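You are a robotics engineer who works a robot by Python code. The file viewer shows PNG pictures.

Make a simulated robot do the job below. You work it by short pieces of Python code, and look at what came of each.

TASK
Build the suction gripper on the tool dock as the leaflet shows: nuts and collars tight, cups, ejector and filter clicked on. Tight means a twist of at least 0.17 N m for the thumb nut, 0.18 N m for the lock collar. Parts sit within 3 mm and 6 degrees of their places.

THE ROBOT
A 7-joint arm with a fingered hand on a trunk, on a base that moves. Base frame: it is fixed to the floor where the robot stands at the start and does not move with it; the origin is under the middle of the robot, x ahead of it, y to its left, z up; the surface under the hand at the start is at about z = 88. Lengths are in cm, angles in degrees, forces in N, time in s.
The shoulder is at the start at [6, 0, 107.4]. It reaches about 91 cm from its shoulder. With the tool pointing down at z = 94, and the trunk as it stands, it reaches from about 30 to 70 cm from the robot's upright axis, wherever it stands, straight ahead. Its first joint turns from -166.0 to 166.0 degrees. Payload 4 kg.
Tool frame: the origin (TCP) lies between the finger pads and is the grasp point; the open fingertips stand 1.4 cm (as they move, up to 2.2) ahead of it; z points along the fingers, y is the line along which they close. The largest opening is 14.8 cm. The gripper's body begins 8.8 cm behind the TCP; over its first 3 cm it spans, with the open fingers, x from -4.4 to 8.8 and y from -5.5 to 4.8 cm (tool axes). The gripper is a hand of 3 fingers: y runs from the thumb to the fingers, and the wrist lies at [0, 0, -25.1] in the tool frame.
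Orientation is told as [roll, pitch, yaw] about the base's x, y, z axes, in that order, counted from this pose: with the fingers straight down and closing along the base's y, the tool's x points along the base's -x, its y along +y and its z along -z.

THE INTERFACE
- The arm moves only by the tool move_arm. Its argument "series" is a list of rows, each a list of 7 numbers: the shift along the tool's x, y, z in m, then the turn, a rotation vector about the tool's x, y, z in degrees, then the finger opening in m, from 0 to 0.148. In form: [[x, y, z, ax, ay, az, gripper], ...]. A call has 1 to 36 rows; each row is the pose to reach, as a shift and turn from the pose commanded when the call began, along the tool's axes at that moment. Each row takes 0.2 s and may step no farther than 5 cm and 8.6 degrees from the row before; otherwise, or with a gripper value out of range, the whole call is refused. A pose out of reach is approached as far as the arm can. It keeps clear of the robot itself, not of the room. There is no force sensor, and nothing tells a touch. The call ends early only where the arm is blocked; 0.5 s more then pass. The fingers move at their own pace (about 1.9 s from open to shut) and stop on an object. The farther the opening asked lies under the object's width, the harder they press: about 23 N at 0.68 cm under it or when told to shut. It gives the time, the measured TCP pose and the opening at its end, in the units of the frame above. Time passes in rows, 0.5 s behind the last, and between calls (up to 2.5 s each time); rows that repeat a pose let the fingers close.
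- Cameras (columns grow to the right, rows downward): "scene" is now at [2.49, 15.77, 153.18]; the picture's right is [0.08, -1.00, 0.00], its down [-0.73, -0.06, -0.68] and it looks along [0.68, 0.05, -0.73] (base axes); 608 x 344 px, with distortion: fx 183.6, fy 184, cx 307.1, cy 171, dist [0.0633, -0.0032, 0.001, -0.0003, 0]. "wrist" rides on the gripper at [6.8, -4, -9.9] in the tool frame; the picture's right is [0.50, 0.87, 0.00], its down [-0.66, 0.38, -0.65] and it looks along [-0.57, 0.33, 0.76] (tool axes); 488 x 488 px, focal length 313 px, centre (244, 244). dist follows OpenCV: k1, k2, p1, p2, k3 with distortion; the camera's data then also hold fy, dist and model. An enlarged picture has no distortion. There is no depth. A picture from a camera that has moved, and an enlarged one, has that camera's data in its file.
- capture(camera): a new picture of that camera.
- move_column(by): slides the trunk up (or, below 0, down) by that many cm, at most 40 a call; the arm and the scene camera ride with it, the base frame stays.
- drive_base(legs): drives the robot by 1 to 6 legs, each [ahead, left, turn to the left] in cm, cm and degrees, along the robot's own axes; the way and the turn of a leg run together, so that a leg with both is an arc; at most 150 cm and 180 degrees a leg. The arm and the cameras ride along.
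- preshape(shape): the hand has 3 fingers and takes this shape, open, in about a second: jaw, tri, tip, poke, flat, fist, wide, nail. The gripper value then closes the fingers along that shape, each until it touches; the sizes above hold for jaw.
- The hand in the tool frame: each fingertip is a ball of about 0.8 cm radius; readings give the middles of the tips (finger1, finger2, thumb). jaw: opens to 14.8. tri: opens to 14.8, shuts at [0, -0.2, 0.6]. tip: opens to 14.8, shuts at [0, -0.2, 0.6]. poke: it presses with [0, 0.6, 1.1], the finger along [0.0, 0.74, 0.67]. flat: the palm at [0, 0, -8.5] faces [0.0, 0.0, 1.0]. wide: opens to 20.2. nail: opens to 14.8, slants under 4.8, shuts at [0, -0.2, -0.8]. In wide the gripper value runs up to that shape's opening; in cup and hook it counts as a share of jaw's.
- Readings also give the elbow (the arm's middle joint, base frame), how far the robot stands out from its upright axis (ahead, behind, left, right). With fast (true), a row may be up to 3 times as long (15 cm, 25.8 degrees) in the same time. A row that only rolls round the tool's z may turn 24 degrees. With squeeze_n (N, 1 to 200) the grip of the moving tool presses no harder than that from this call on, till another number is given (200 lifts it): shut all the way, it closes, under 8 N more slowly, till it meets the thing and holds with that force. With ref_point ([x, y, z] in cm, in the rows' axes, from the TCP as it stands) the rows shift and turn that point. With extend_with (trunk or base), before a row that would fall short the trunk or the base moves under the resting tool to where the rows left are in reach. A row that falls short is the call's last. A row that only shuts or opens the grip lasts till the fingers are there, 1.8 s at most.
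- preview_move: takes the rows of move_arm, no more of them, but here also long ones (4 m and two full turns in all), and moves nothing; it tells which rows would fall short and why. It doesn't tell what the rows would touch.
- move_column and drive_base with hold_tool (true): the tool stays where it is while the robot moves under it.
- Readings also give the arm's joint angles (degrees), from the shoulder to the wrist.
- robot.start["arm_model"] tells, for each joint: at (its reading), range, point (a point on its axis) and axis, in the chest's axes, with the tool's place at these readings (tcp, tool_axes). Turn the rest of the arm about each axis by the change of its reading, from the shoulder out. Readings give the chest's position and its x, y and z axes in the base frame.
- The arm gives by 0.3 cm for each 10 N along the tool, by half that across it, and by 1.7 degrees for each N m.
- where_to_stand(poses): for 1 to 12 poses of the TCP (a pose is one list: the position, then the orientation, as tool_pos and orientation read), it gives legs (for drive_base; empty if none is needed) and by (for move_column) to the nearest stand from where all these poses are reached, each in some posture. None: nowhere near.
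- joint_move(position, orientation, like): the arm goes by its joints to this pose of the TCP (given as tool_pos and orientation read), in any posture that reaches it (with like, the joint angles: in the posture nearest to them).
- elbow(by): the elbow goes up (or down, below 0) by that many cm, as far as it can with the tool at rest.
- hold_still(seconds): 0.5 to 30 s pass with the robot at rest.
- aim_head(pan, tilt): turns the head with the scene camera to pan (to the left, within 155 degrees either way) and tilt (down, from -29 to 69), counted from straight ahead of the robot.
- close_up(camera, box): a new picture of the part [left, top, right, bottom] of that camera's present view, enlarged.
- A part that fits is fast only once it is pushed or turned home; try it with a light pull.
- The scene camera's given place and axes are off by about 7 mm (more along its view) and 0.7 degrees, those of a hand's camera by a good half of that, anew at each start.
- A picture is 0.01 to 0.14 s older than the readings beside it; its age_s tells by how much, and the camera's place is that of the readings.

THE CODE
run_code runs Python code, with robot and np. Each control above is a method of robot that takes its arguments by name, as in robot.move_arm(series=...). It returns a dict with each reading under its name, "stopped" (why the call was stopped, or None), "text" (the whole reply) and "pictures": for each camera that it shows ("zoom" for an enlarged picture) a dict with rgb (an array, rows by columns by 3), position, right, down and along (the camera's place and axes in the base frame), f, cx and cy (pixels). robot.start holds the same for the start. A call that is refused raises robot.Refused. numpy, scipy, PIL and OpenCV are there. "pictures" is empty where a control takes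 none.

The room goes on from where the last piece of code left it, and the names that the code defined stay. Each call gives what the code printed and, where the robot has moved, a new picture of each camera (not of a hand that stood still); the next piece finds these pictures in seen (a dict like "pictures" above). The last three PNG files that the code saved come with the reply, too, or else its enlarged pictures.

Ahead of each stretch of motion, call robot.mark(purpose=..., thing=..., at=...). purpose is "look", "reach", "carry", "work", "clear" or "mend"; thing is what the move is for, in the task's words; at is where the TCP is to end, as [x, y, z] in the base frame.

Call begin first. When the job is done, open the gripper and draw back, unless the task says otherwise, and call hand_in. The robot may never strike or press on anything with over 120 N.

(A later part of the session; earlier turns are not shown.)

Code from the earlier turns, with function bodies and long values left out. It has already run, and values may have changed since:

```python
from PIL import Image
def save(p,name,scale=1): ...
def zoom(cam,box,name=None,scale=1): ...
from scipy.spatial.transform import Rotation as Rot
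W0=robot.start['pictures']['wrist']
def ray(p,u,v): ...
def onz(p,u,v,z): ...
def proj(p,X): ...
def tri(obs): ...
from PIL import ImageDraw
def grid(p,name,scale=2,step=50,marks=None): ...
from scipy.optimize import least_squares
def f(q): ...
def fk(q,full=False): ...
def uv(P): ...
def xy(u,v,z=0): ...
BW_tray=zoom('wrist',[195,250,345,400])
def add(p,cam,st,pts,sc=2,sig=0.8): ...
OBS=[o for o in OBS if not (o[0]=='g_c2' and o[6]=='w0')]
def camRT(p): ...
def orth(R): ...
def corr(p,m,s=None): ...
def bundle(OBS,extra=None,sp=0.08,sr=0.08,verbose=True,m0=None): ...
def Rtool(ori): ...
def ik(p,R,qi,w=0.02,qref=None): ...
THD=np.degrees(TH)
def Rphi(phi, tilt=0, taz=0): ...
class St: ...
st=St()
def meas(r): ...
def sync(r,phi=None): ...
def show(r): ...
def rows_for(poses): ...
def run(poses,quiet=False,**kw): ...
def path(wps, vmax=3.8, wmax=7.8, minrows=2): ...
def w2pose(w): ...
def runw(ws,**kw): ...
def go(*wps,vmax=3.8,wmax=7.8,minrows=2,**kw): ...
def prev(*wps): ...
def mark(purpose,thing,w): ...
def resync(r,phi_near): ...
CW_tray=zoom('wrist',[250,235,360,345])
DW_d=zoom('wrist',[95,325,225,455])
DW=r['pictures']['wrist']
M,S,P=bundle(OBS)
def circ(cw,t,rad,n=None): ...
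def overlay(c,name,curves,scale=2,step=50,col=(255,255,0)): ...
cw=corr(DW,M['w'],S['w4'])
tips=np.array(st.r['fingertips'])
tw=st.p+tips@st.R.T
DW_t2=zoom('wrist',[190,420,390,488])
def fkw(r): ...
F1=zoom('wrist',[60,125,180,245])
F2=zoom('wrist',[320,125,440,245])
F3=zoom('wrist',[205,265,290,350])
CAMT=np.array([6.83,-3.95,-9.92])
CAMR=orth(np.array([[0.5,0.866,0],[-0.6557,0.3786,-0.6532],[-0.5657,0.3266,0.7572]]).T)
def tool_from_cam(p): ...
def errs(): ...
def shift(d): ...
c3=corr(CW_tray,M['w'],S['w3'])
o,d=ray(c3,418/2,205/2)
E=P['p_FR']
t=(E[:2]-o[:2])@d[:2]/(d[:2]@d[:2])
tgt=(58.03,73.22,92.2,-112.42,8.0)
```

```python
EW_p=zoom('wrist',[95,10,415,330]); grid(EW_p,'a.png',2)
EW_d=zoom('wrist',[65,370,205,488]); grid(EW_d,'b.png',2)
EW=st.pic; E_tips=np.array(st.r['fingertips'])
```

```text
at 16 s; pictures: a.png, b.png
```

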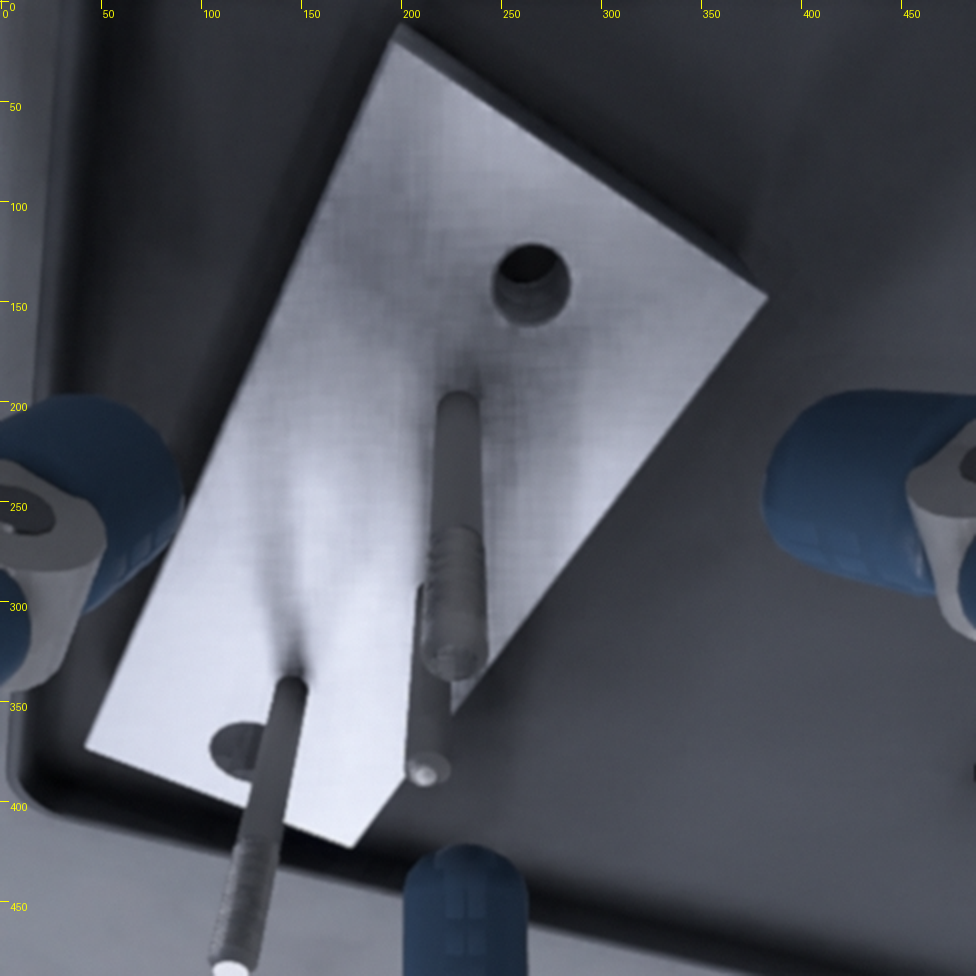

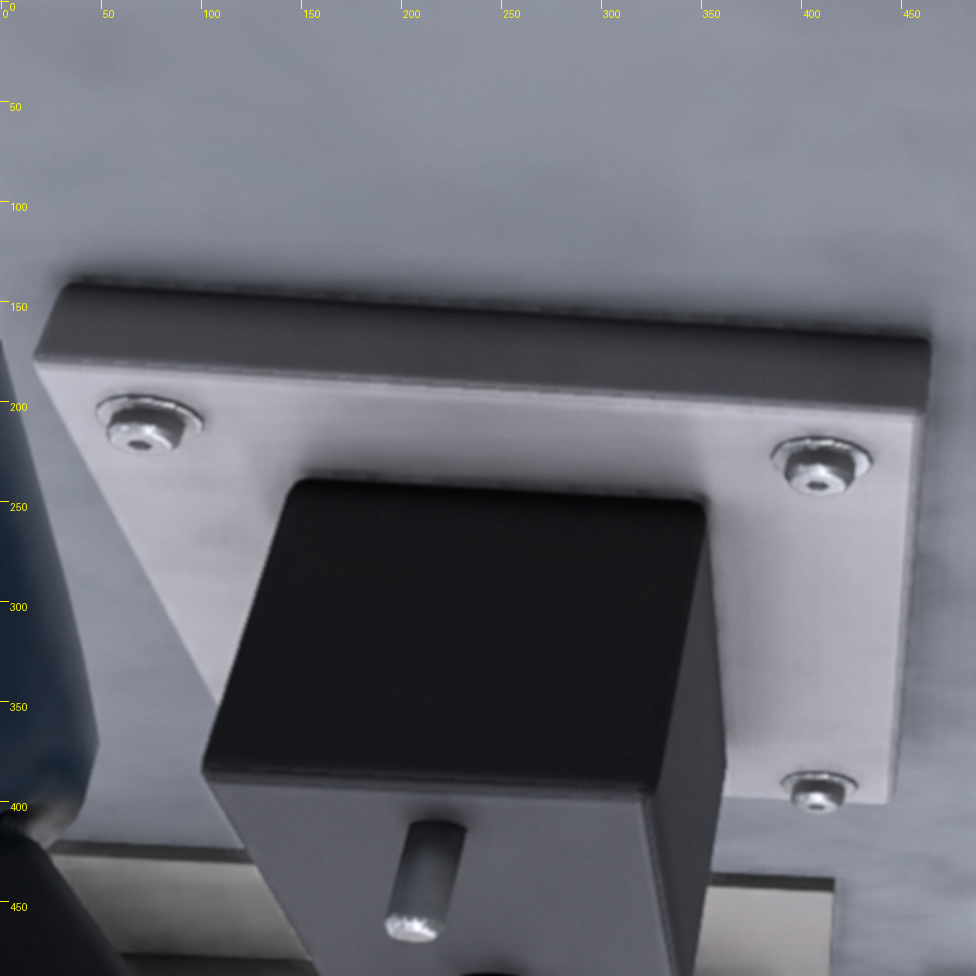

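```python
add(EW_p,'w','w5',dict(p_FL=(393,39),p_BL=(768,296),p_BR=(353,849),p_FR=(84,747),p_sh=(531,285),p_tL=(455,661),p_tP=(427,771)))
add(EW_d,'w','w5',dict(d_sFL=(139,445),d_sBL=(817,486),d_sBR=(817,806),d_sp=(412,931)))
M,S,P=bundle(OBS); print(S['w5'].round(2))
def runrows(*ws,**kw): return runw([list(w) for w in ws],**kw)
u,v=57.91,73.3; ph=-112.42
r=runrows((u,v,91.7,ph,8),(u,v,91.0,ph,8),(u,v,90.5,ph,8),(u,v,90.3,ph,8),(u,v,90.3,ph,8),(u,v,90.3,ph,5.0),(u,v,90.3,ph,5.0),(u,v,90.3,ph,5.0),squeeze_n=20); e=errs()
```

```text
rms 0.37 []
{'s': [-0.19, 0.23, -0.66, 0.06, 0.18, -0.18], 'w': [-0.04, 0.05, 0.53, 0.06, -0.38, -0.03]}
[-0.05 -0.05 -0.02  0.02 -0.02 -0.01]
t 19.2 tcp [57.94 73.15 90.28] cmd [57.91 73.3  90.3 ] err [ 0.03 -0.15 -0.02] [-0.03  0.14  0.07] open 5.82 tips [[2.05, 1.79, 0.3], [-2.12, 1.58, 0.3], [-0.02, -4.21, 0.59]] 
  q [-5.9, 7.2, -14.0, 112.0, 2.0, 61.4, 13.2] elbow [ 28.  78. 128.] chest [14.64 77.95 94.79] stopped None
   tool [ 0.03 -0.15 -0.02 -0.05  0.13  0.07]
   cam [ 0.06 -0.28  0.    0.04  0.17  0.05]
   fk [ 0.05 -0.09 -0.08  0.07  0.37  0.08]
at 19 s; pictures: scene, wrist
```

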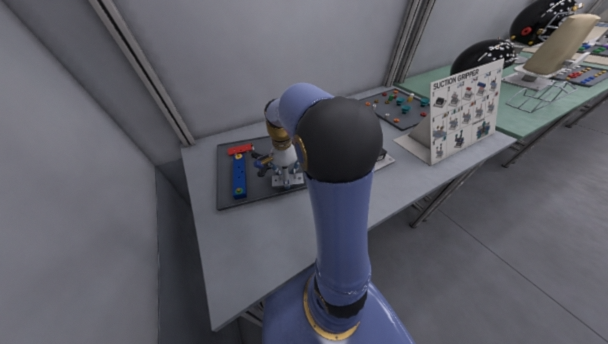

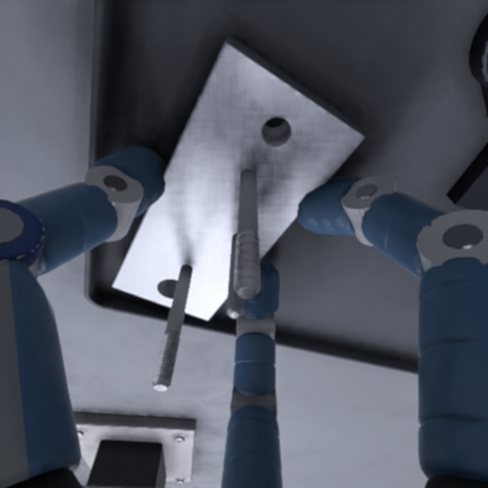

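```python
G_w=zoom('wrist',[85,25,405,345]); grid(G_w,'a.png',2)
G_s=zoom('scene',[258,152,322,198]); grid(G_s,'b.png',2)
```

```text
at 19 s; pictures: a.png, b.png
```

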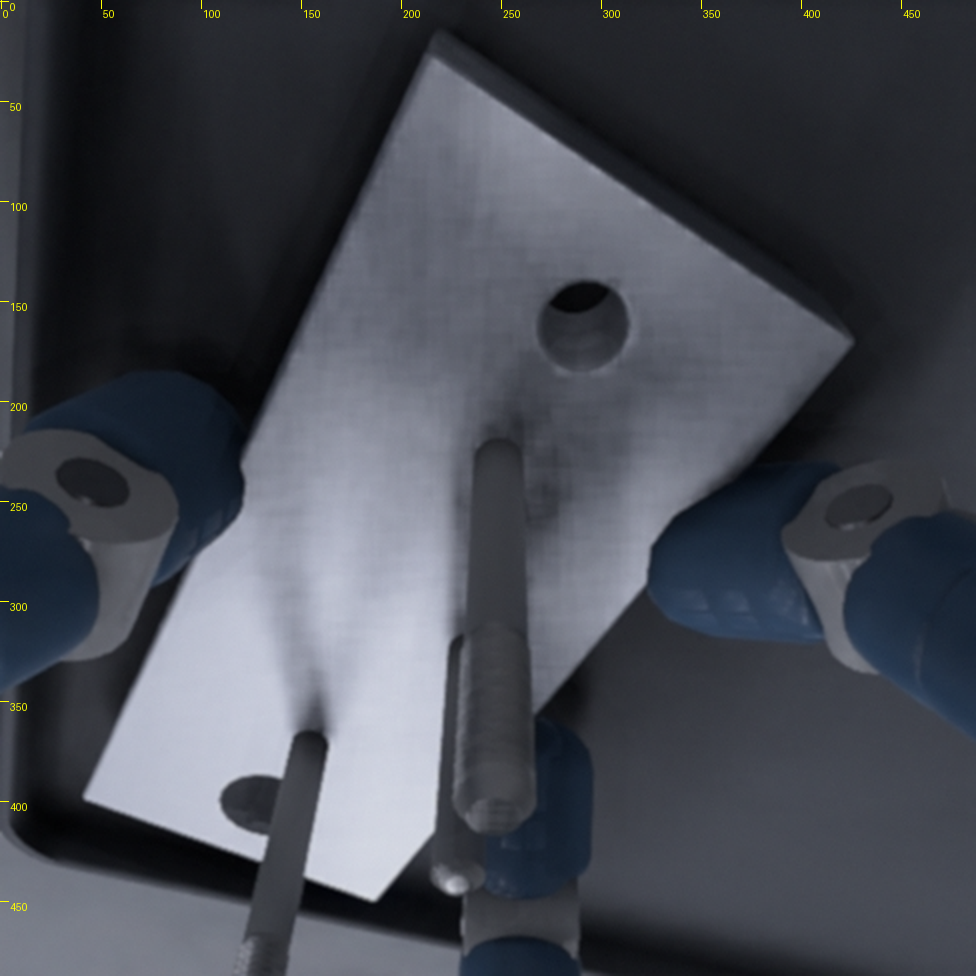

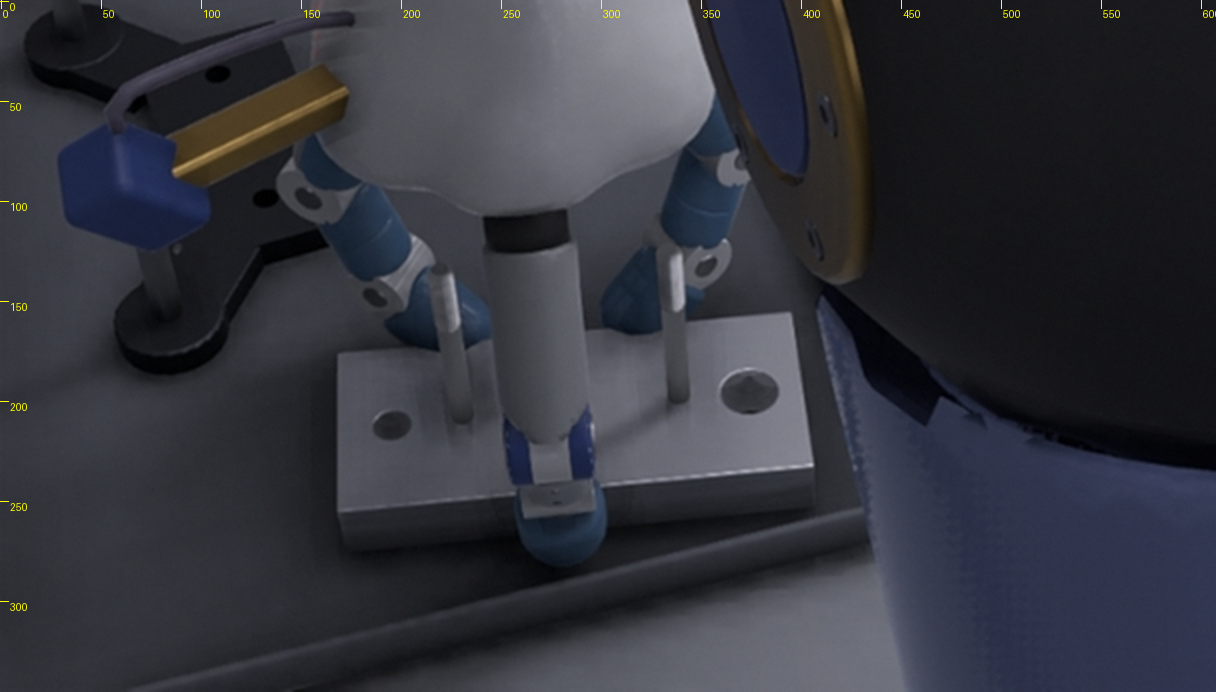

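```python
mark('carry','adapter plate',(51.3,40.0,95.0))
r=runrows((u,v,90.6,ph,5.0),(u,v,91.2,ph,5.0),(u,v,91.9,ph,5.0),(u,v,92.3,ph,5.0)); e=errs()
G_w2=zoom('wrist',[85,25,405,345]); grid(G_w2,'a.png',2)
G_s=zoom('scene',[258,148,322,194]); grid(G_s,'b.png',2)
```

```text
t 20.3 tcp [58.06 73.19 92.15] cmd [57.91 73.3  92.3 ] err [ 0.15 -0.11 -0.15] [0.   0.   0.07] open 5.9 tips [[2.19, 1.62, 0.32], [-2.23, 1.6, 0.26], [-0.03, -4.38, 0.53]] 
  q [-6.1, 5.9, -13.9, 109.8, 1.5, 64.6, 13.8] elbow [ 27.  78. 128.] chest [14.64 77.95 94.79] stopped None
   tool [ 0.15 -0.11 -0.15  0.    0.    0.07]
   cam [ 0.12  0.07 -0.04 -0.03  0.12  0.08]
   fk [ 0.14 -0.03 -0.09 -0.05  0.14  0.07]
at 20 s; pictures: scene, wrist, a.png, b.png
```

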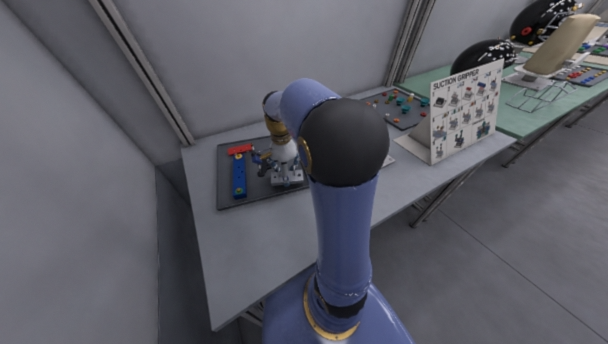

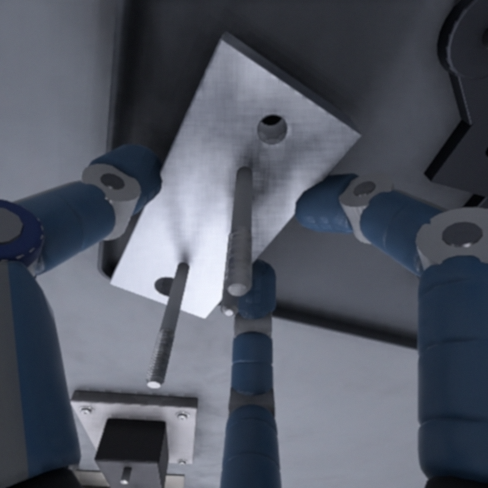

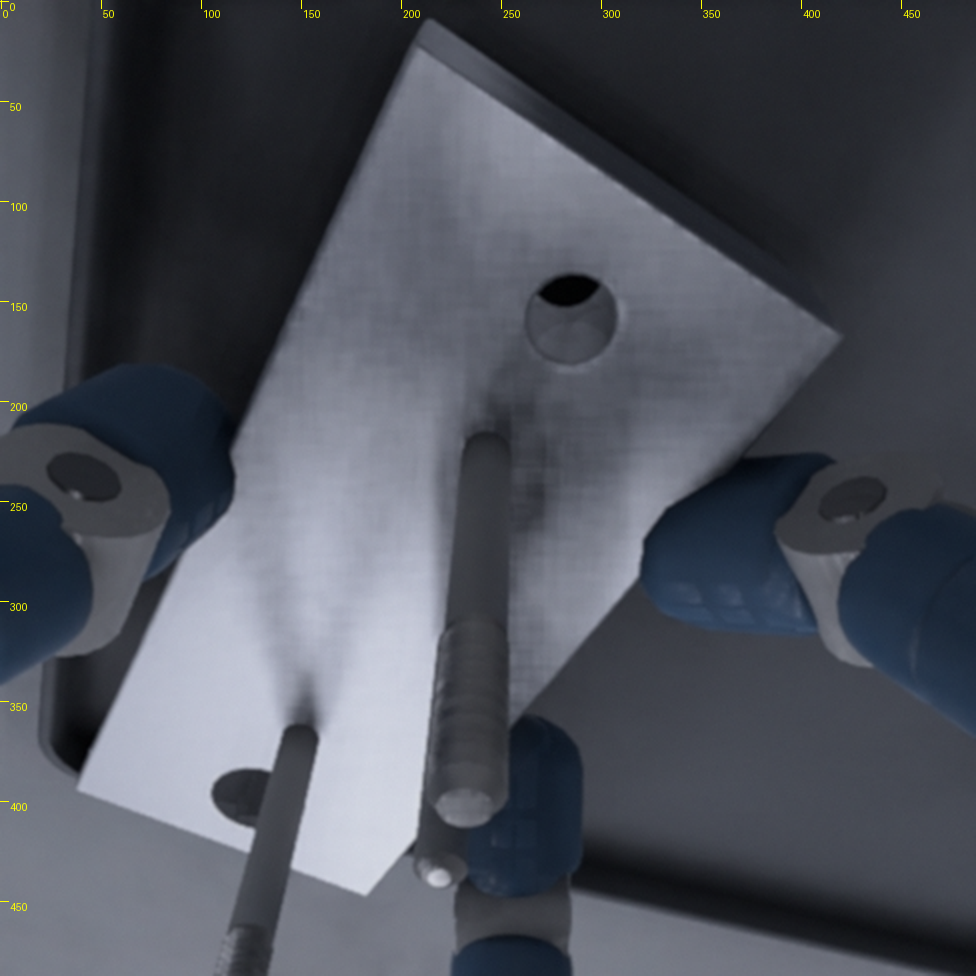

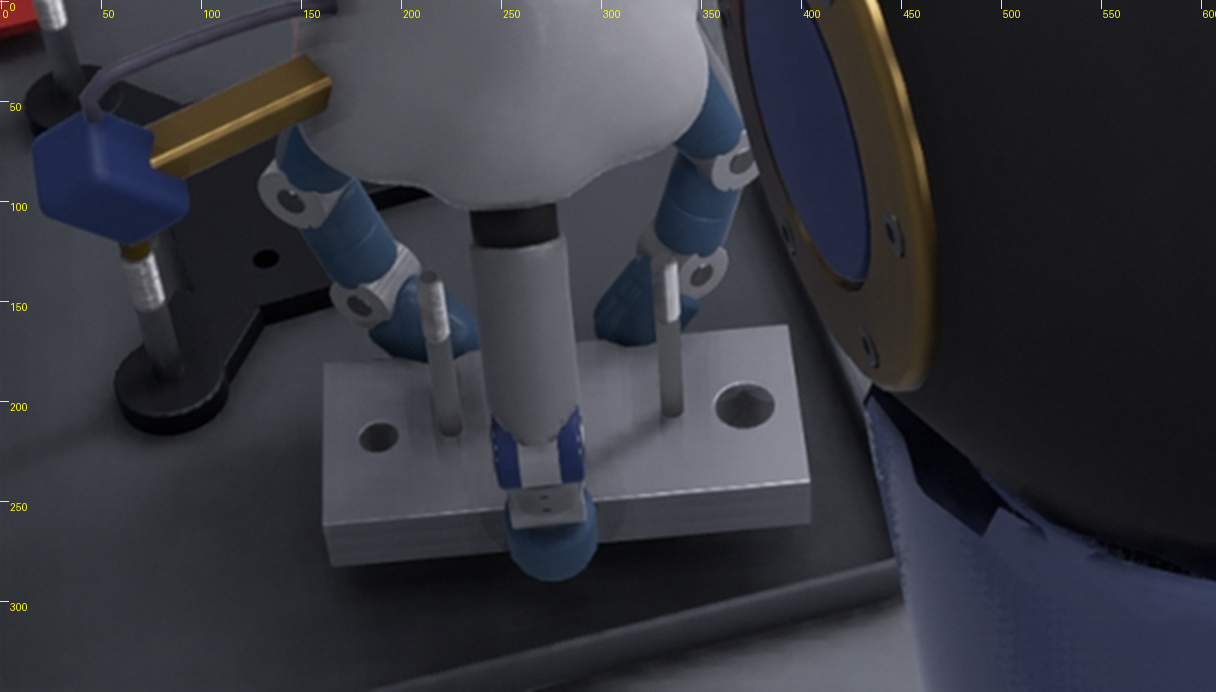

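```python
def T(R,t): A=np.eye(4); A[:3,:3]=R; A[:3,3]=t; return A
def Tp(A,X): return np.asarray(X,float)@A[:3,:3].T+A[:3,3]
def Tuv(u,v,z,yaw): return T(Rot.from_euler('z',yaw+THD,degrees=True).as_matrix(),xy(u,v,z))
def desc(A):
    R=Rot.from_euler('z',-THD,degrees=True).as_matrix()@A[:3,:3]
    return 'pos %s yaw %.2f zaxis tilt(u,v) %s'%(uv(A[:3,3]).round(3),np.degrees(np.arctan2(R[1,0],R[0,0])),np.degrees(R[:2,2]).round(2))
def TCM(): 
    m=M['w']; return T(CAMR@Rot.from_rotvec(np.radians(m[3:])).as_matrix(),CAMT+CAMR@m[:3])   # true camera in tool
def Tcam(p): R,t=camRT(p); return T(orth(R),t)
def setcam(p,A):
    q=dict(p); q.update(position=A[:3,3].copy(),right=A[:3,0].copy(),down=A[:3,1].copy(),along=A[:3,2].copy()); return q
def dT(x): return T(Rot.from_rotvec(np.radians(x[3:])).as_matrix(),x[:3])
def pnp(obs,model,A0,prior=None,verbose=True):
    # obs: list of (corrected picture, {name:(X,Y) in 2x display px})
    def f(x):
        A=A0@dT(x); r=[(proj(c,Tp(A,[model[n] for n in pts]))-(np.array(list(pts.values()))/2-.5)).ravel() for c,pts in obs]
        if prior is not None: r.append(x/np.array(prior))
        return np.concatenate(r)
    s=least_squares(f,np.zeros(6))
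    if verbose: print('  pnp res',s.fun.round(1).tolist())
    return A0@dT(s.x)
cen=(P['p_FL']+P['p_FR']+P['p_BL']+P['p_BR'])/4; A=Tuv(*uv(cen),-22.42)
for n in P:
    if n[0]=='p': print(n,Tp(np.linalg.inv(A),P[n]).round(2))
for n in P:
    if n[0]=='d': print(n,uv(P[n]).round(2))
PL=dict(FL=(-2.46,5.57,0),FR=(-2.46,-5.57,0),BL=(2.46,5.57,0),BR=(2.46,-5.57,0),sh=(0,4.29,0),bh=(0,-4.29,0),tL=(0,2.6,5.24),tR=(0,-2.6,5.24),tP=(1.12,0,3.69))
cg=corr(G_w2,M['w'])
Ap=pnp([(cg,dict(FL=(416,45),BL=(843,337),BR=(367,896),FR=(75,788),sh=(572,320),tL=(465,808),tP=(439,876)))],PL,Tuv(56.7,73.1,92.1,-22.4))
print(desc(Ap))
Ttool=Tcam(cg)@np.linalg.inv(TCM()); Hp=np.linalg.inv(Ttool)@Ap; print(Hp.round(3))
```

```text
p_BL [2.45 5.58 0.01]
p_BR [ 2.47 -5.58  0.  ]
p_FR [-2.47 -5.57 -0.  ]
p_FL [-2.46  5.57 -0.01]
p_sh [0.   4.3  0.02]
p_bh [ 0.01 -4.29  0.03]
p_tL [0.01 2.6  5.25]
p_tP [ 1.12 -0.01  3.68]
p_tR [ 0.02 -2.6   5.23]
d_sp [50.58 43.96 94.32]
d_bp [50.59 35.4  94.36]
d_sFL [46.   47.26 89.78]
d_sFR [45.99 32.09 89.78]
d_sBR [55.18 32.07 89.74]
d_lTL [47.56 43.68 92.21]
d_lBL [47.49 43.68 90.49]
d_lTR [47.57 35.65 92.24]
d_lBR [47.56 35.66 90.44]
d_sBL [55.19 47.25 89.78]
  pnp res [-0.2, -0.3, 0.4, 0.5, -0.5, -0.3, 0.2, 0.6, -0.2, 0.2, -0.4, -0.0, 0.8, -0.5]
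pos [56.578 73.368 92.152] yaw -23.10 zaxis tilt(u,v) [-1.32 -0.02]
[[-0.013  1.    -0.01  -0.552]
 [ 1.     0.013 -0.023 -1.346]
 [-0.023 -0.011 -1.     0.113]
 [ 0.     0.     0.     1.   ]]
at 20 s; pictures: none, as the robot has not moved
```

```python
def T2w(A,g,phi_near):
    z=uv(A[:3,2]); tilt=np.degrees(np.arccos(np.clip(-z[2],-1,1))); az=np.degrees(np.arctan2(z[1],z[0]))
    Rt=Rphi(0,tilt,az)@Rphi(0).T; R=Rt.T@A[:3,:3]
    ph=np.degrees(np.arctan2(-R[1,0],-R[0,0]))-THD; ph+=360*np.round((phi_near-ph)/360)
    return np.r_[uv(A[:3,3]),ph,g,tilt*np.cos(np.radians(az)),tilt*np.sin(np.radians(az))]
DU,DV=50.59,39.68
w=T2w(Tuv(DU,DV,96.3,0)@np.linalg.inv(Hp),5.0,-90); print(w.round(2))
mark('carry','adapter plate',w)
r=go((57.3,70.5,95.8,-110,5.0),(53.5,50,98.0,-95,5.0,w[5]/2,w[6]/2),(w[0],w[1]+0.6,97.4,w[3],5.0,w[5],w[6]),w,vmax=3.0); e=errs()
H_w=zoom('wrist',[85,25,405,345]); grid(H_w,'a.png',2)
```

```text
[ 51.93  40.25  96.38 -89.25   5.    -1.3   -0.62]
t 23.7 tcp [51.92 39.98 96.33] cmd [51.93 40.25 96.38] err [-0.01 -0.27 -0.05] [-0.   -0.01  0.19] open 5.9 tips [[2.19, 1.62, 0.32], [-2.2, 1.46, 0.44], [-0.03, -4.38, 0.53]] 
  q [30.6, 25.4, -27.4, 78.0, 10.0, 79.6, -58.6] elbow [ 35.  67. 124.] chest [14.64 77.94 94.79] stopped None
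   tool [-0.01 -0.27 -0.05  0.   -0.01  0.19]
   cam [-0.06 -0.2   0.05  0.02  0.06  0.13]
   fk [-0.07 -0.07 -0.08  0.    0.16  0.1 ]
at 24 s; pictures: scene, wrist, a.png
```

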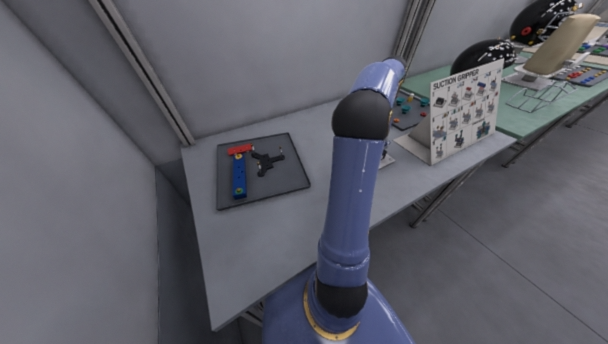

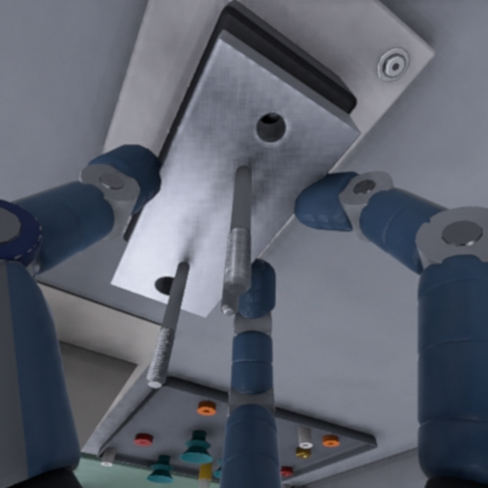

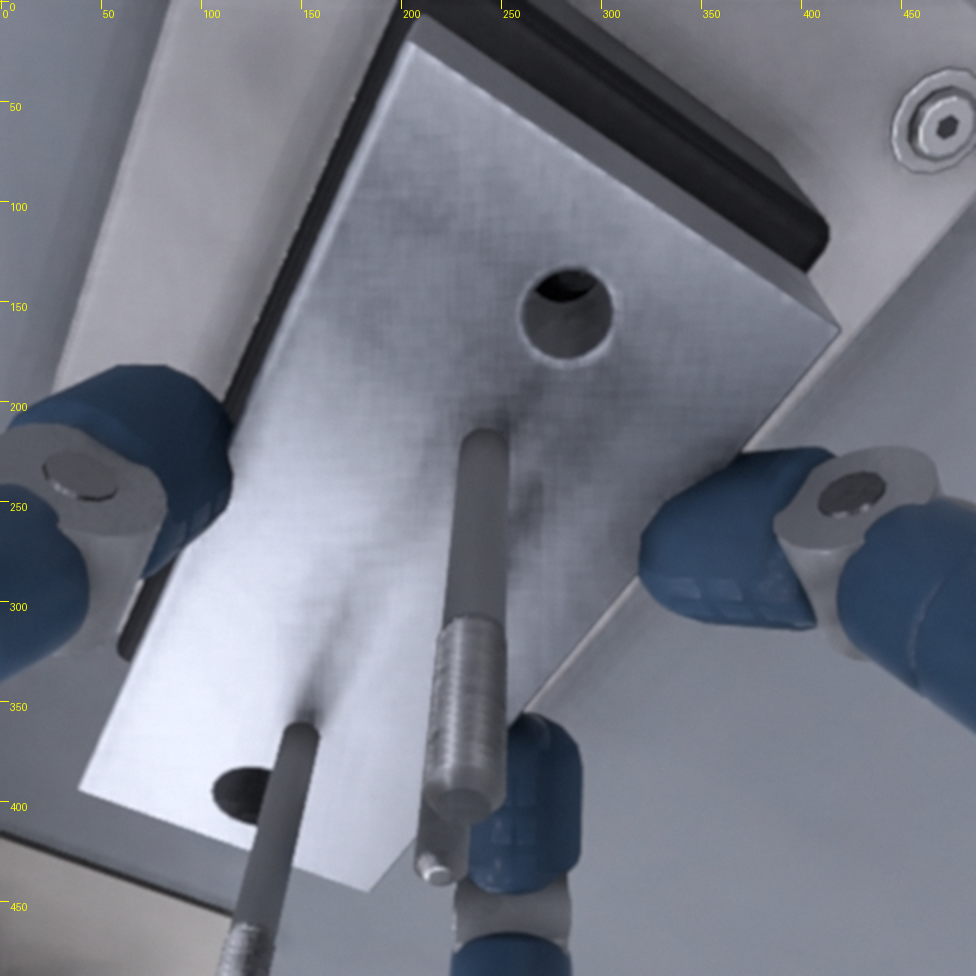

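```python
def refine(p,pts,mount='w',sp=0.06,sr=0.05,sig=0.5,verbose=True,PP=None):
    PP=PP or P
    c=corr(p,M[mount]); X=np.array([PP[n] for n in pts]); U=np.array(list(pts.values()))/2-.5
    def f(x): return np.r_[((proj(corr(c,np.zeros(6),x),X)-U)/sig).ravel(),x[:3]/sp,x[3:]/sr]
    s=least_squares(f,np.zeros(6))
    if verbose: print('  cam shift',uv(s.x[:3]).round(3),s.x[3:].round(2),'res',(s.fun[:-6]*sig).round(1))
    return corr(c,np.zeros(6),s.x)
ch=refine(H_w,dict(d_sBL=(948,126)))
Ap=pnp([(ch,dict(FL=(410,41),BL=(841,329),BR=(369,892),FR=(77,788),sh=(567,314),tL=(463,806),tP=(437,874)))],PL,Tuv(DU,DV,96.3,0))
print(desc(Ap))
def box(u0,u1,v0,v1,z): return np.array([xy(u0,v0,z),xy(u1,v0,z),xy(u1,v1,z),xy(u0,v1,z),xy(u0,v0,z)])
# dock base corner / block top from earlier views
for nm,p,stn,cam,pts in [('w4',DW_d,'w4','w',[(97,138),(890,196),(831,664),(232,629)])]:
    c=corr(p,M[cam],S[stn]); print([uv(onz(c,X/2-.5,Y/2-.5,89.35)).round(2).tolist() for X,Y in pts])
    print([uv(onz(c,X/2-.5,Y/2-.5,93.1)).round(2).tolist() for X,Y in [(252,497),(655,520),(655,808),(323,790)]])
    for nm2,(X,Y),rad in [('d_sp',(454,550),.35),('d_bp',(482,758),.6)]:
        o,d=ray(c,X/2-.5,Y/2-.5); E=P[nm2]; t=((E[:2]-o[:2])@d[:2]/np.linalg.norm(d[:2])-rad)/np.linalg.norm(d[:2]); print(nm2,'base z',(o+t*d).round(2))
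overlay(ch,'a.png',[box(DU-5.6,DU+5.6,DV-8.6,DV+8.6,89.35),box(DU-2.95,DU+2.95,DV-5.95,DV+5.95,93.1),circ(ch,P['d_sp'],.35,[0,0,1]),circ(ch,P['d_bp'],.6,[0,0,1]),circ(ch,Tp(Ap,(0,4.29,-1.45)),.42,[0,0,1])])
HW_t2=zoom('wrist',[75,360,385,488]); grid(HW_t2,'b.png',2.5)
H_t2=zoom('scene',[375,85,445,135]); grid(H_t2,'c.png',2)
```

```text
cam shift [-0.042  0.073 -0.015] [0.02 0.01 0.01] res [ 0.  -0.2]
  pnp res [-0.8, -0.8, 0.1, 1.0, -0.5, 0.1, -0.1, 0.1, 0.4, 0.8, -0.7, -0.0, 1.8, -0.9]
pos [50.457 39.576 96.32 ] yaw 0.56 zaxis tilt(u,v) [ 0.34 -0.24]
[[44.73, 48.64, 89.35], [56.55, 48.72, 89.35], [56.52, 30.86, 89.35], [44.66, 30.78, 89.35]]
[[47.73, 45.58, 93.1], [53.58, 45.69, 93.1], [53.59, 33.87, 93.1], [47.69, 33.84, 93.1]]
d_sp base z [57.54 34.81 93.14]
d_bp base z [56.12 26.62 93.16]
at 24 s; pictures: a.png, b.png, c.png
```

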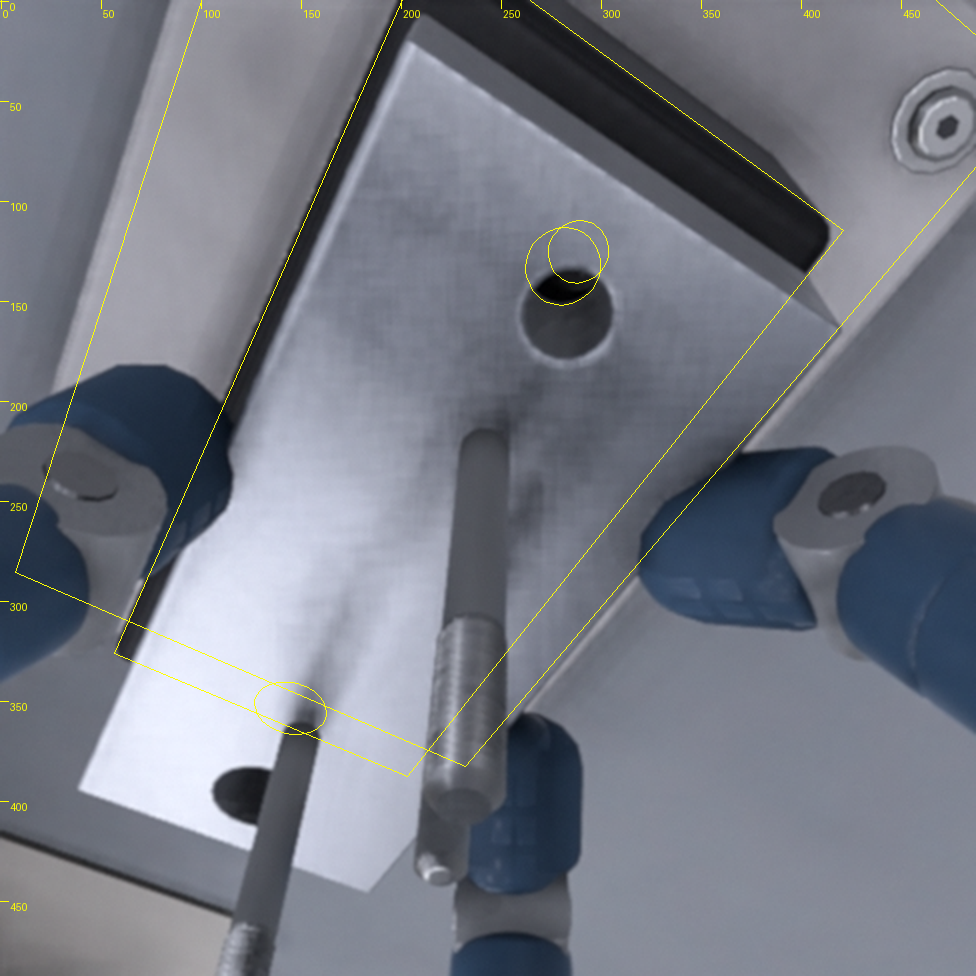

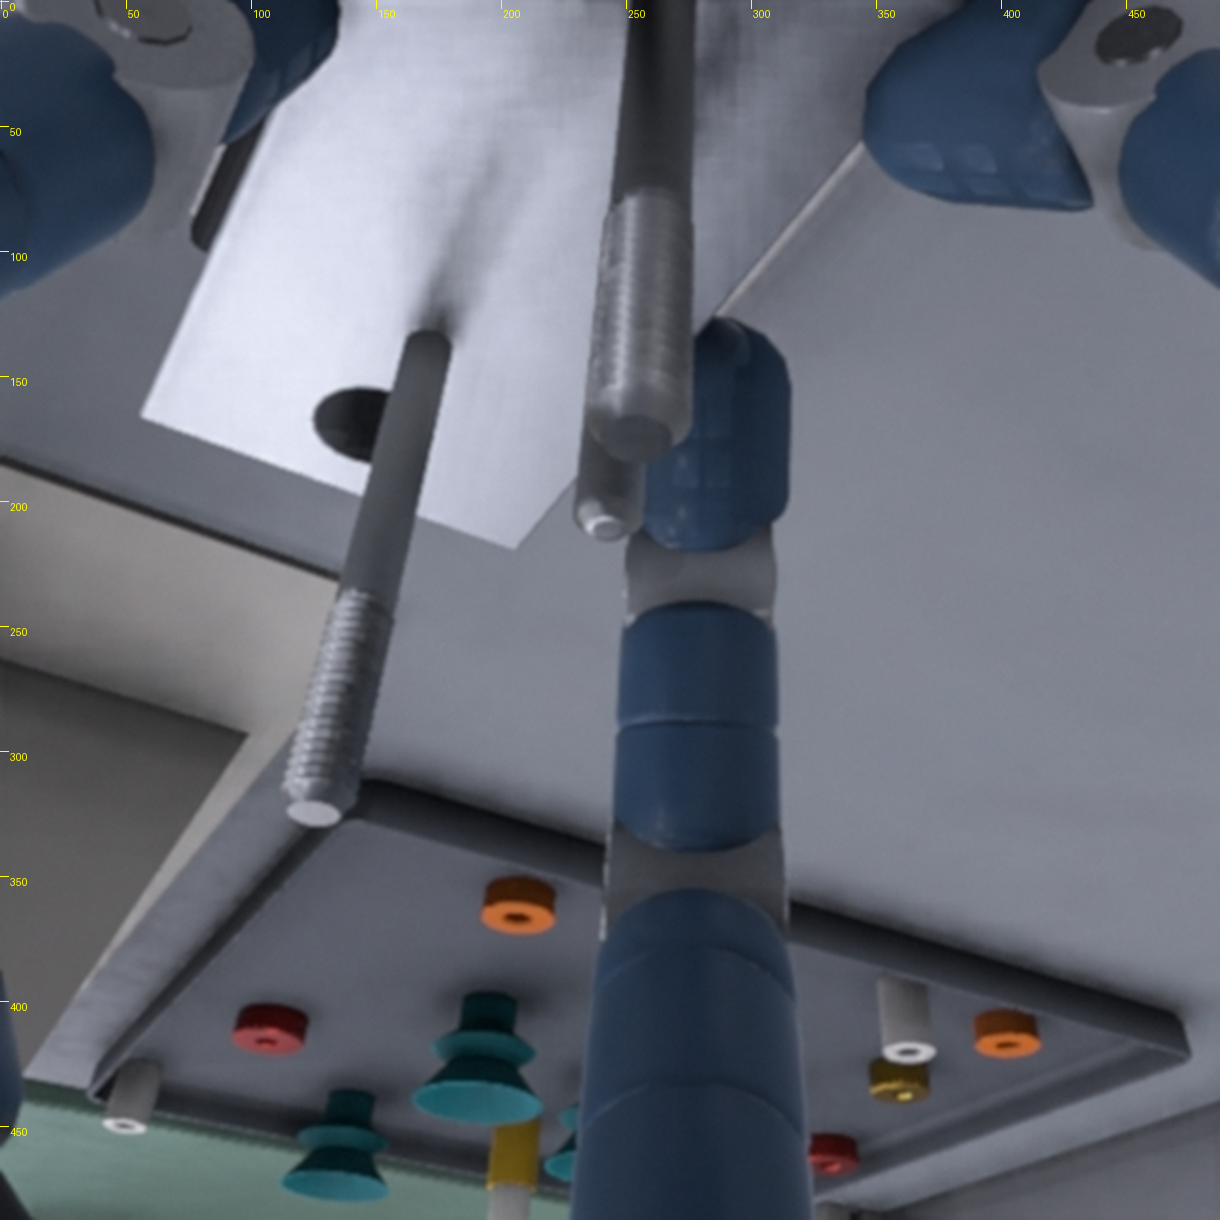

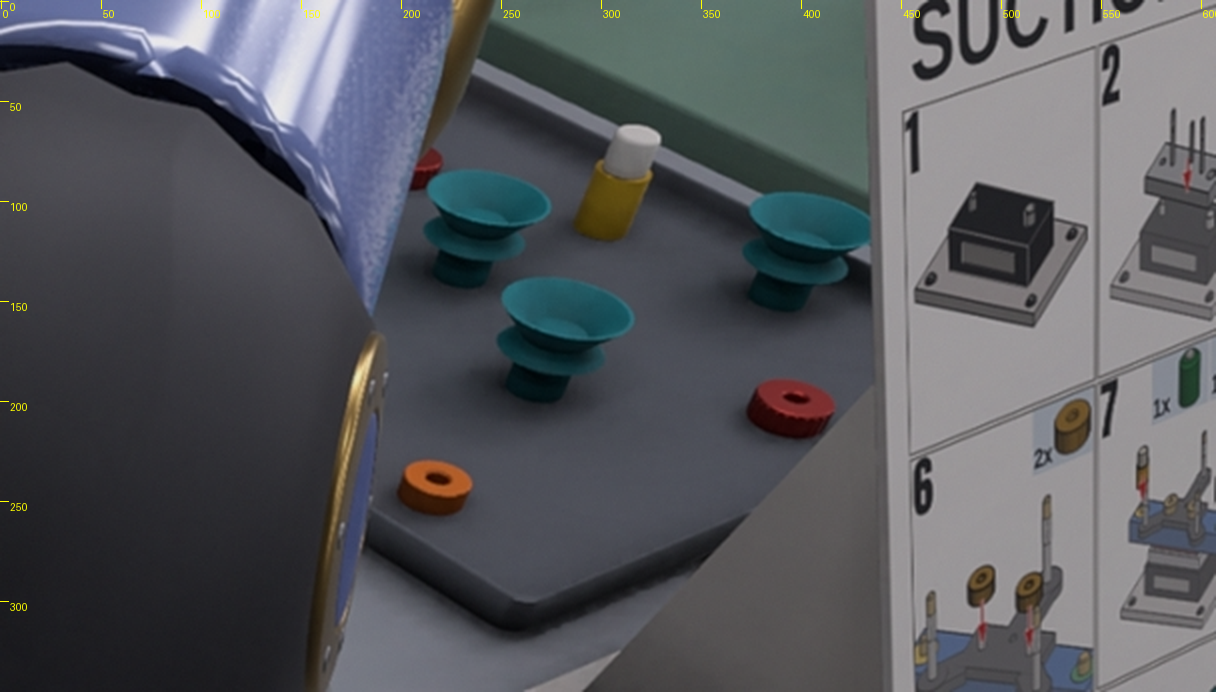

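```python
def corrw(Acur,Ades):
    # new commanded w so that the held part goes from Acur to Ades
    Tc=T(st.R,st.p); return T2w(Ades@np.linalg.inv(Acur)@Tc,st.w[4],st.w[3])
w=corrw(Ap,Tuv(DU+0.01,DV,95.9,0)); print(w.round(2))
r=go(w); e=errs()
H_w=zoom('wrist',[100,25,420,345]); grid(H_w,'a.png',2)
```

```text
[ 52.08  40.34  95.96 -89.82   5.    -0.97  -0.85]
t 24.3 tcp [52.15 40.04 96.01] cmd [52.08 40.34 95.96] err [ 0.07 -0.3   0.05] [-0.05  0.04  0.16] open 5.93 tips [[2.16, 1.45, 0.21], [-2.2, 1.46, 0.44], [-0.03, -4.38, 0.53]] 
  q [30.4, 25.3, -27.3, 78.7, 10.2, 78.6, -57.9] elbow [ 35.  68. 124.] chest [14.64 77.94 94.8 ] stopped None
   tool [ 0.07 -0.3   0.05 -0.06  0.03  0.16]
   cam [ 0.01 -0.23  0.07 -0.04 -0.07  0.13]
   fk [ 0.02 -0.1   0.02  0.04  0.07  0.1 ]
at 24 s; pictures: scene, wrist, a.png
```

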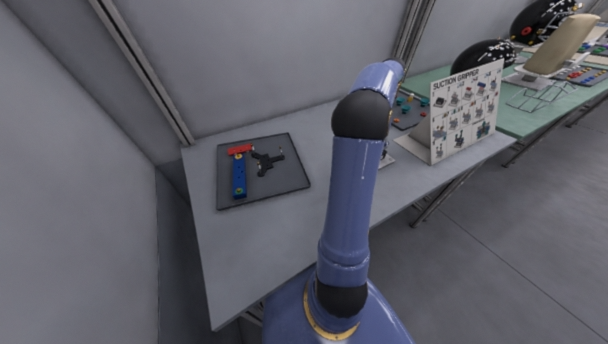

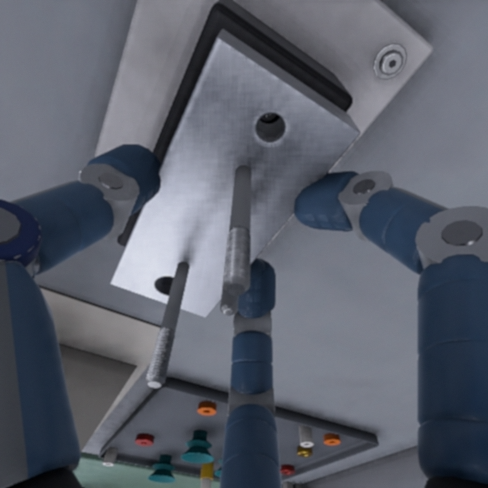

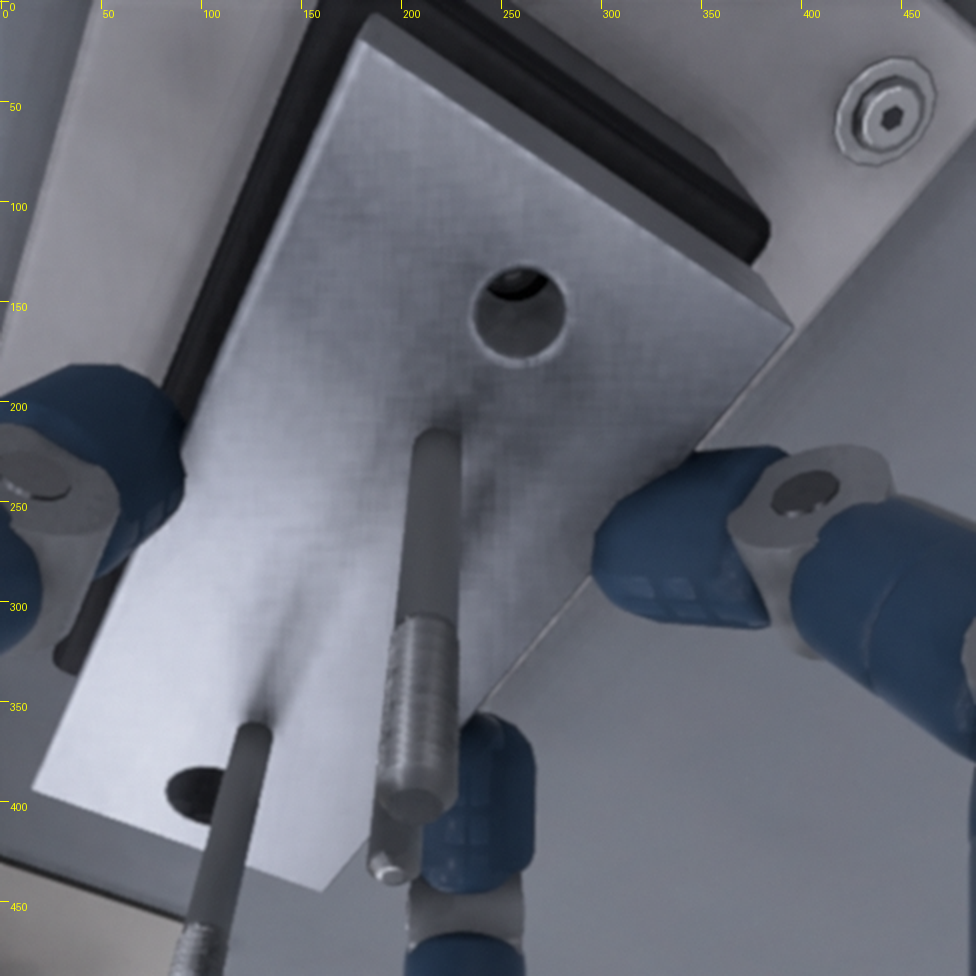

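```python
ch=refine(H_w,dict(d_sBL=(892,118)))
Ap=pnp([(ch,dict(FL=(363,40),BL=(794,328),BR=(323,892),FR=(31,788),sh=(520,313),tL=(416,805),tP=(390,874)))],PL,Tuv(DU,DV,96.0,0))
print(desc(Ap))
w=corrw(Ap,Tuv(DU+0.01,DV,95.9,0)); print(w.round(2))
if np.linalg.norm(w[:2]-st.w[:2])<0.12:
    ws=[np.r_[w[:2],z,w[3:]] for z in (95.8,95.6,95.35,95.1,94.85,94.68,94.62)]
    r=runw(ws); e=errs()
    H_w=zoom('wrist',[100,25,420,345]); grid(H_w,'a.png',2)
```

```text
cam shift [-0.016  0.094 -0.004] [0.02 0.   0.01] res [ 0.1 -0.1]
  pnp res [-0.9, -0.8, 0.3, 1.0, -0.6, 0.1, -0.3, 0.1, 0.5, 0.9, -0.8, -0.0, 2.0, -1.1]
pos [50.692 39.67  95.932] yaw 0.05 zaxis tilt(u,v) [-0.16  0.09]
[ 51.99  40.35  95.93 -89.86   5.    -1.12  -0.76]
t 25.9 tcp [52.1  40.03 94.86] cmd [51.99 40.35 94.62] err [ 0.12 -0.32  0.24] [-0.17 -0.1   0.21] open 5.94 tips [[2.16, 1.45, 0.21], [-2.2, 1.46, 0.44], [-0.03, -4.38, 0.53]] 
  q [30.3, 25.5, -27.2, 80.5, 10.3, 76.6, -58.1] elbow [ 34.  68. 124.] chest [14.62 77.95 94.8 ] stopped None
   tool [ 0.12 -0.32  0.24 -0.15 -0.13  0.21]
   cam [ 0.15 -0.15  0.21 -0.08 -0.19  0.17]
   fk [ 0.06 -0.1   0.21 -0.1  -0.1   0.21]
at 26 s; pictures: scene, wrist, a.png
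```

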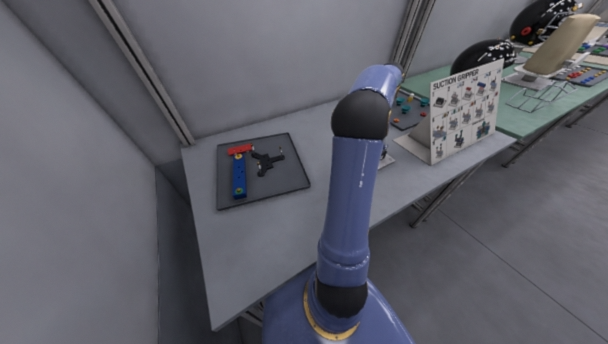

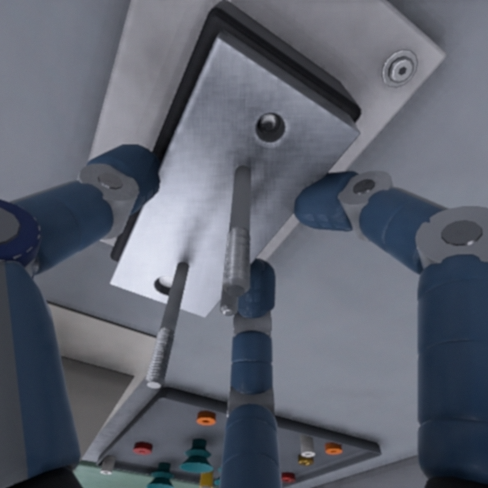

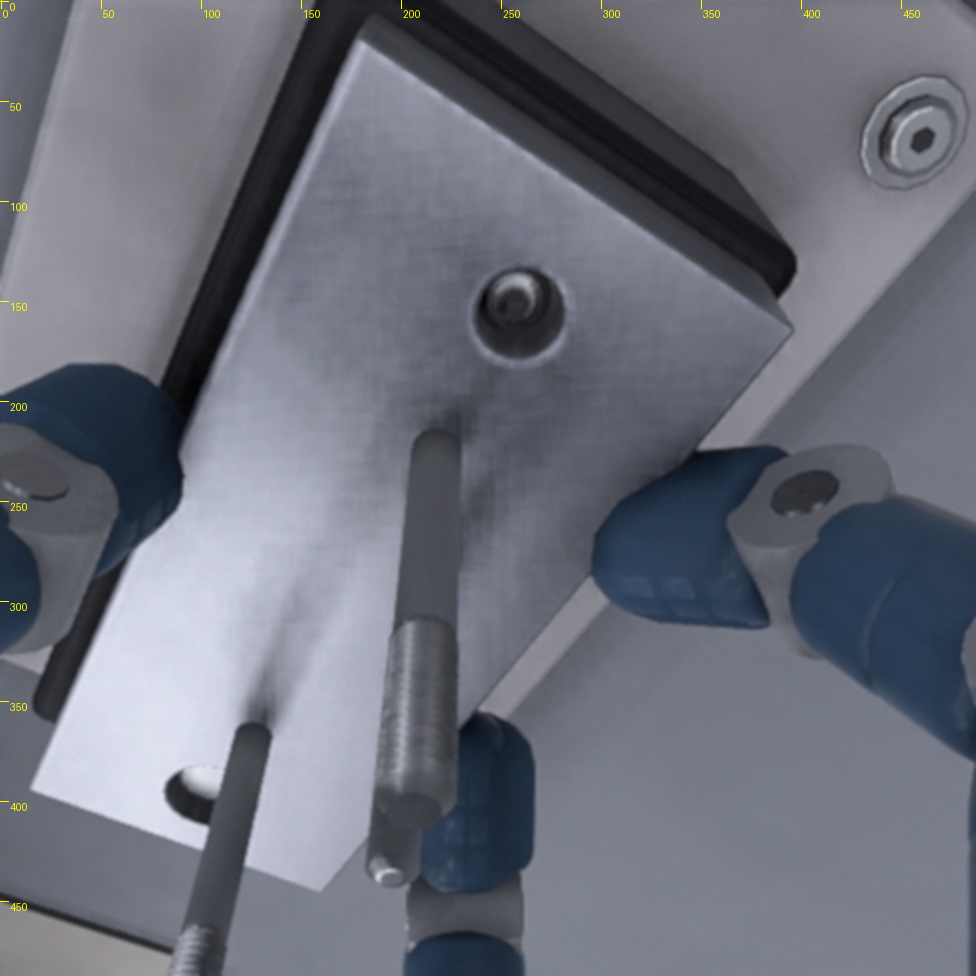

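```python
ch=refine(H_w,dict(d_sBL=(923,140)))
Ap=pnp([(ch,dict(FL=(362,40),BL=(794,329),BR=(321,892),FR=(29,788),sh=(519,314),tL=(415,808),tP=(389,876)))],PL,Tuv(DU,DV,95.0,0))
print(desc(Ap))
for n in sorted(P):
    if n[0] in 'gmf': print(n,uv(P[n]).round(2))
I_tray=zoom('scene',[215,135,300,205]); grid(I_tray,'a.png',2)
I_g=zoom('scene',[218,138,262,164]); grid(I_g,'b.png',2)
```

```text
cam shift [-0.078  0.02  -0.036] [0.01 0.02 0.  ] res [-0.1 -0.1]
  pnp res [-0.9, -0.8, 0.1, 1.1, -0.4, 0.2, -0.3, 0.2, 0.6, 0.8, -0.7, 0.1, 1.8, -1.3]
pos [50.66  39.679 94.714] yaw -0.07 zaxis tilt(u,v) [ 0.   -0.02]
f_h1 [73.04 75.98 89.42]
f_h2 [67.93 76.65 89.39]
f_hP [70.37 75.21 89.4 ]
f_tA [76.52 78.77 94.88]
f_tB [69.61 69.71 94.91]
f_tC [65.25 80.27 94.89]
g_c1 [84.96 87.47 89.89]
g_c2 [83.49 77.52 89.96]
g_c3 [79.62 78.13 89.65]
g_c4 [81.1  88.03 89.83]
g_h1 [82.64 85.39 89.9 ]
g_h2 [81.91 80.27 89.9 ]
g_hP [81.19 83.   89.88]
m_cGL [58.73 91.96 91.08]
m_cGR [57.63 88.14 91.05]
m_cYL [79.92 86.51 89.87]
m_cYR [77.27 82.69 91.02]
m_hG [65.43 88.06 91.17]
m_hP [67.63 86.3  91.17]
m_hY [70.42 86.66 91.2 ]
m_nG [59.47 89.72 91.99]
m_nY [76.35 84.95 92.09]
at 26 s; pictures: a.png, b.png
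```

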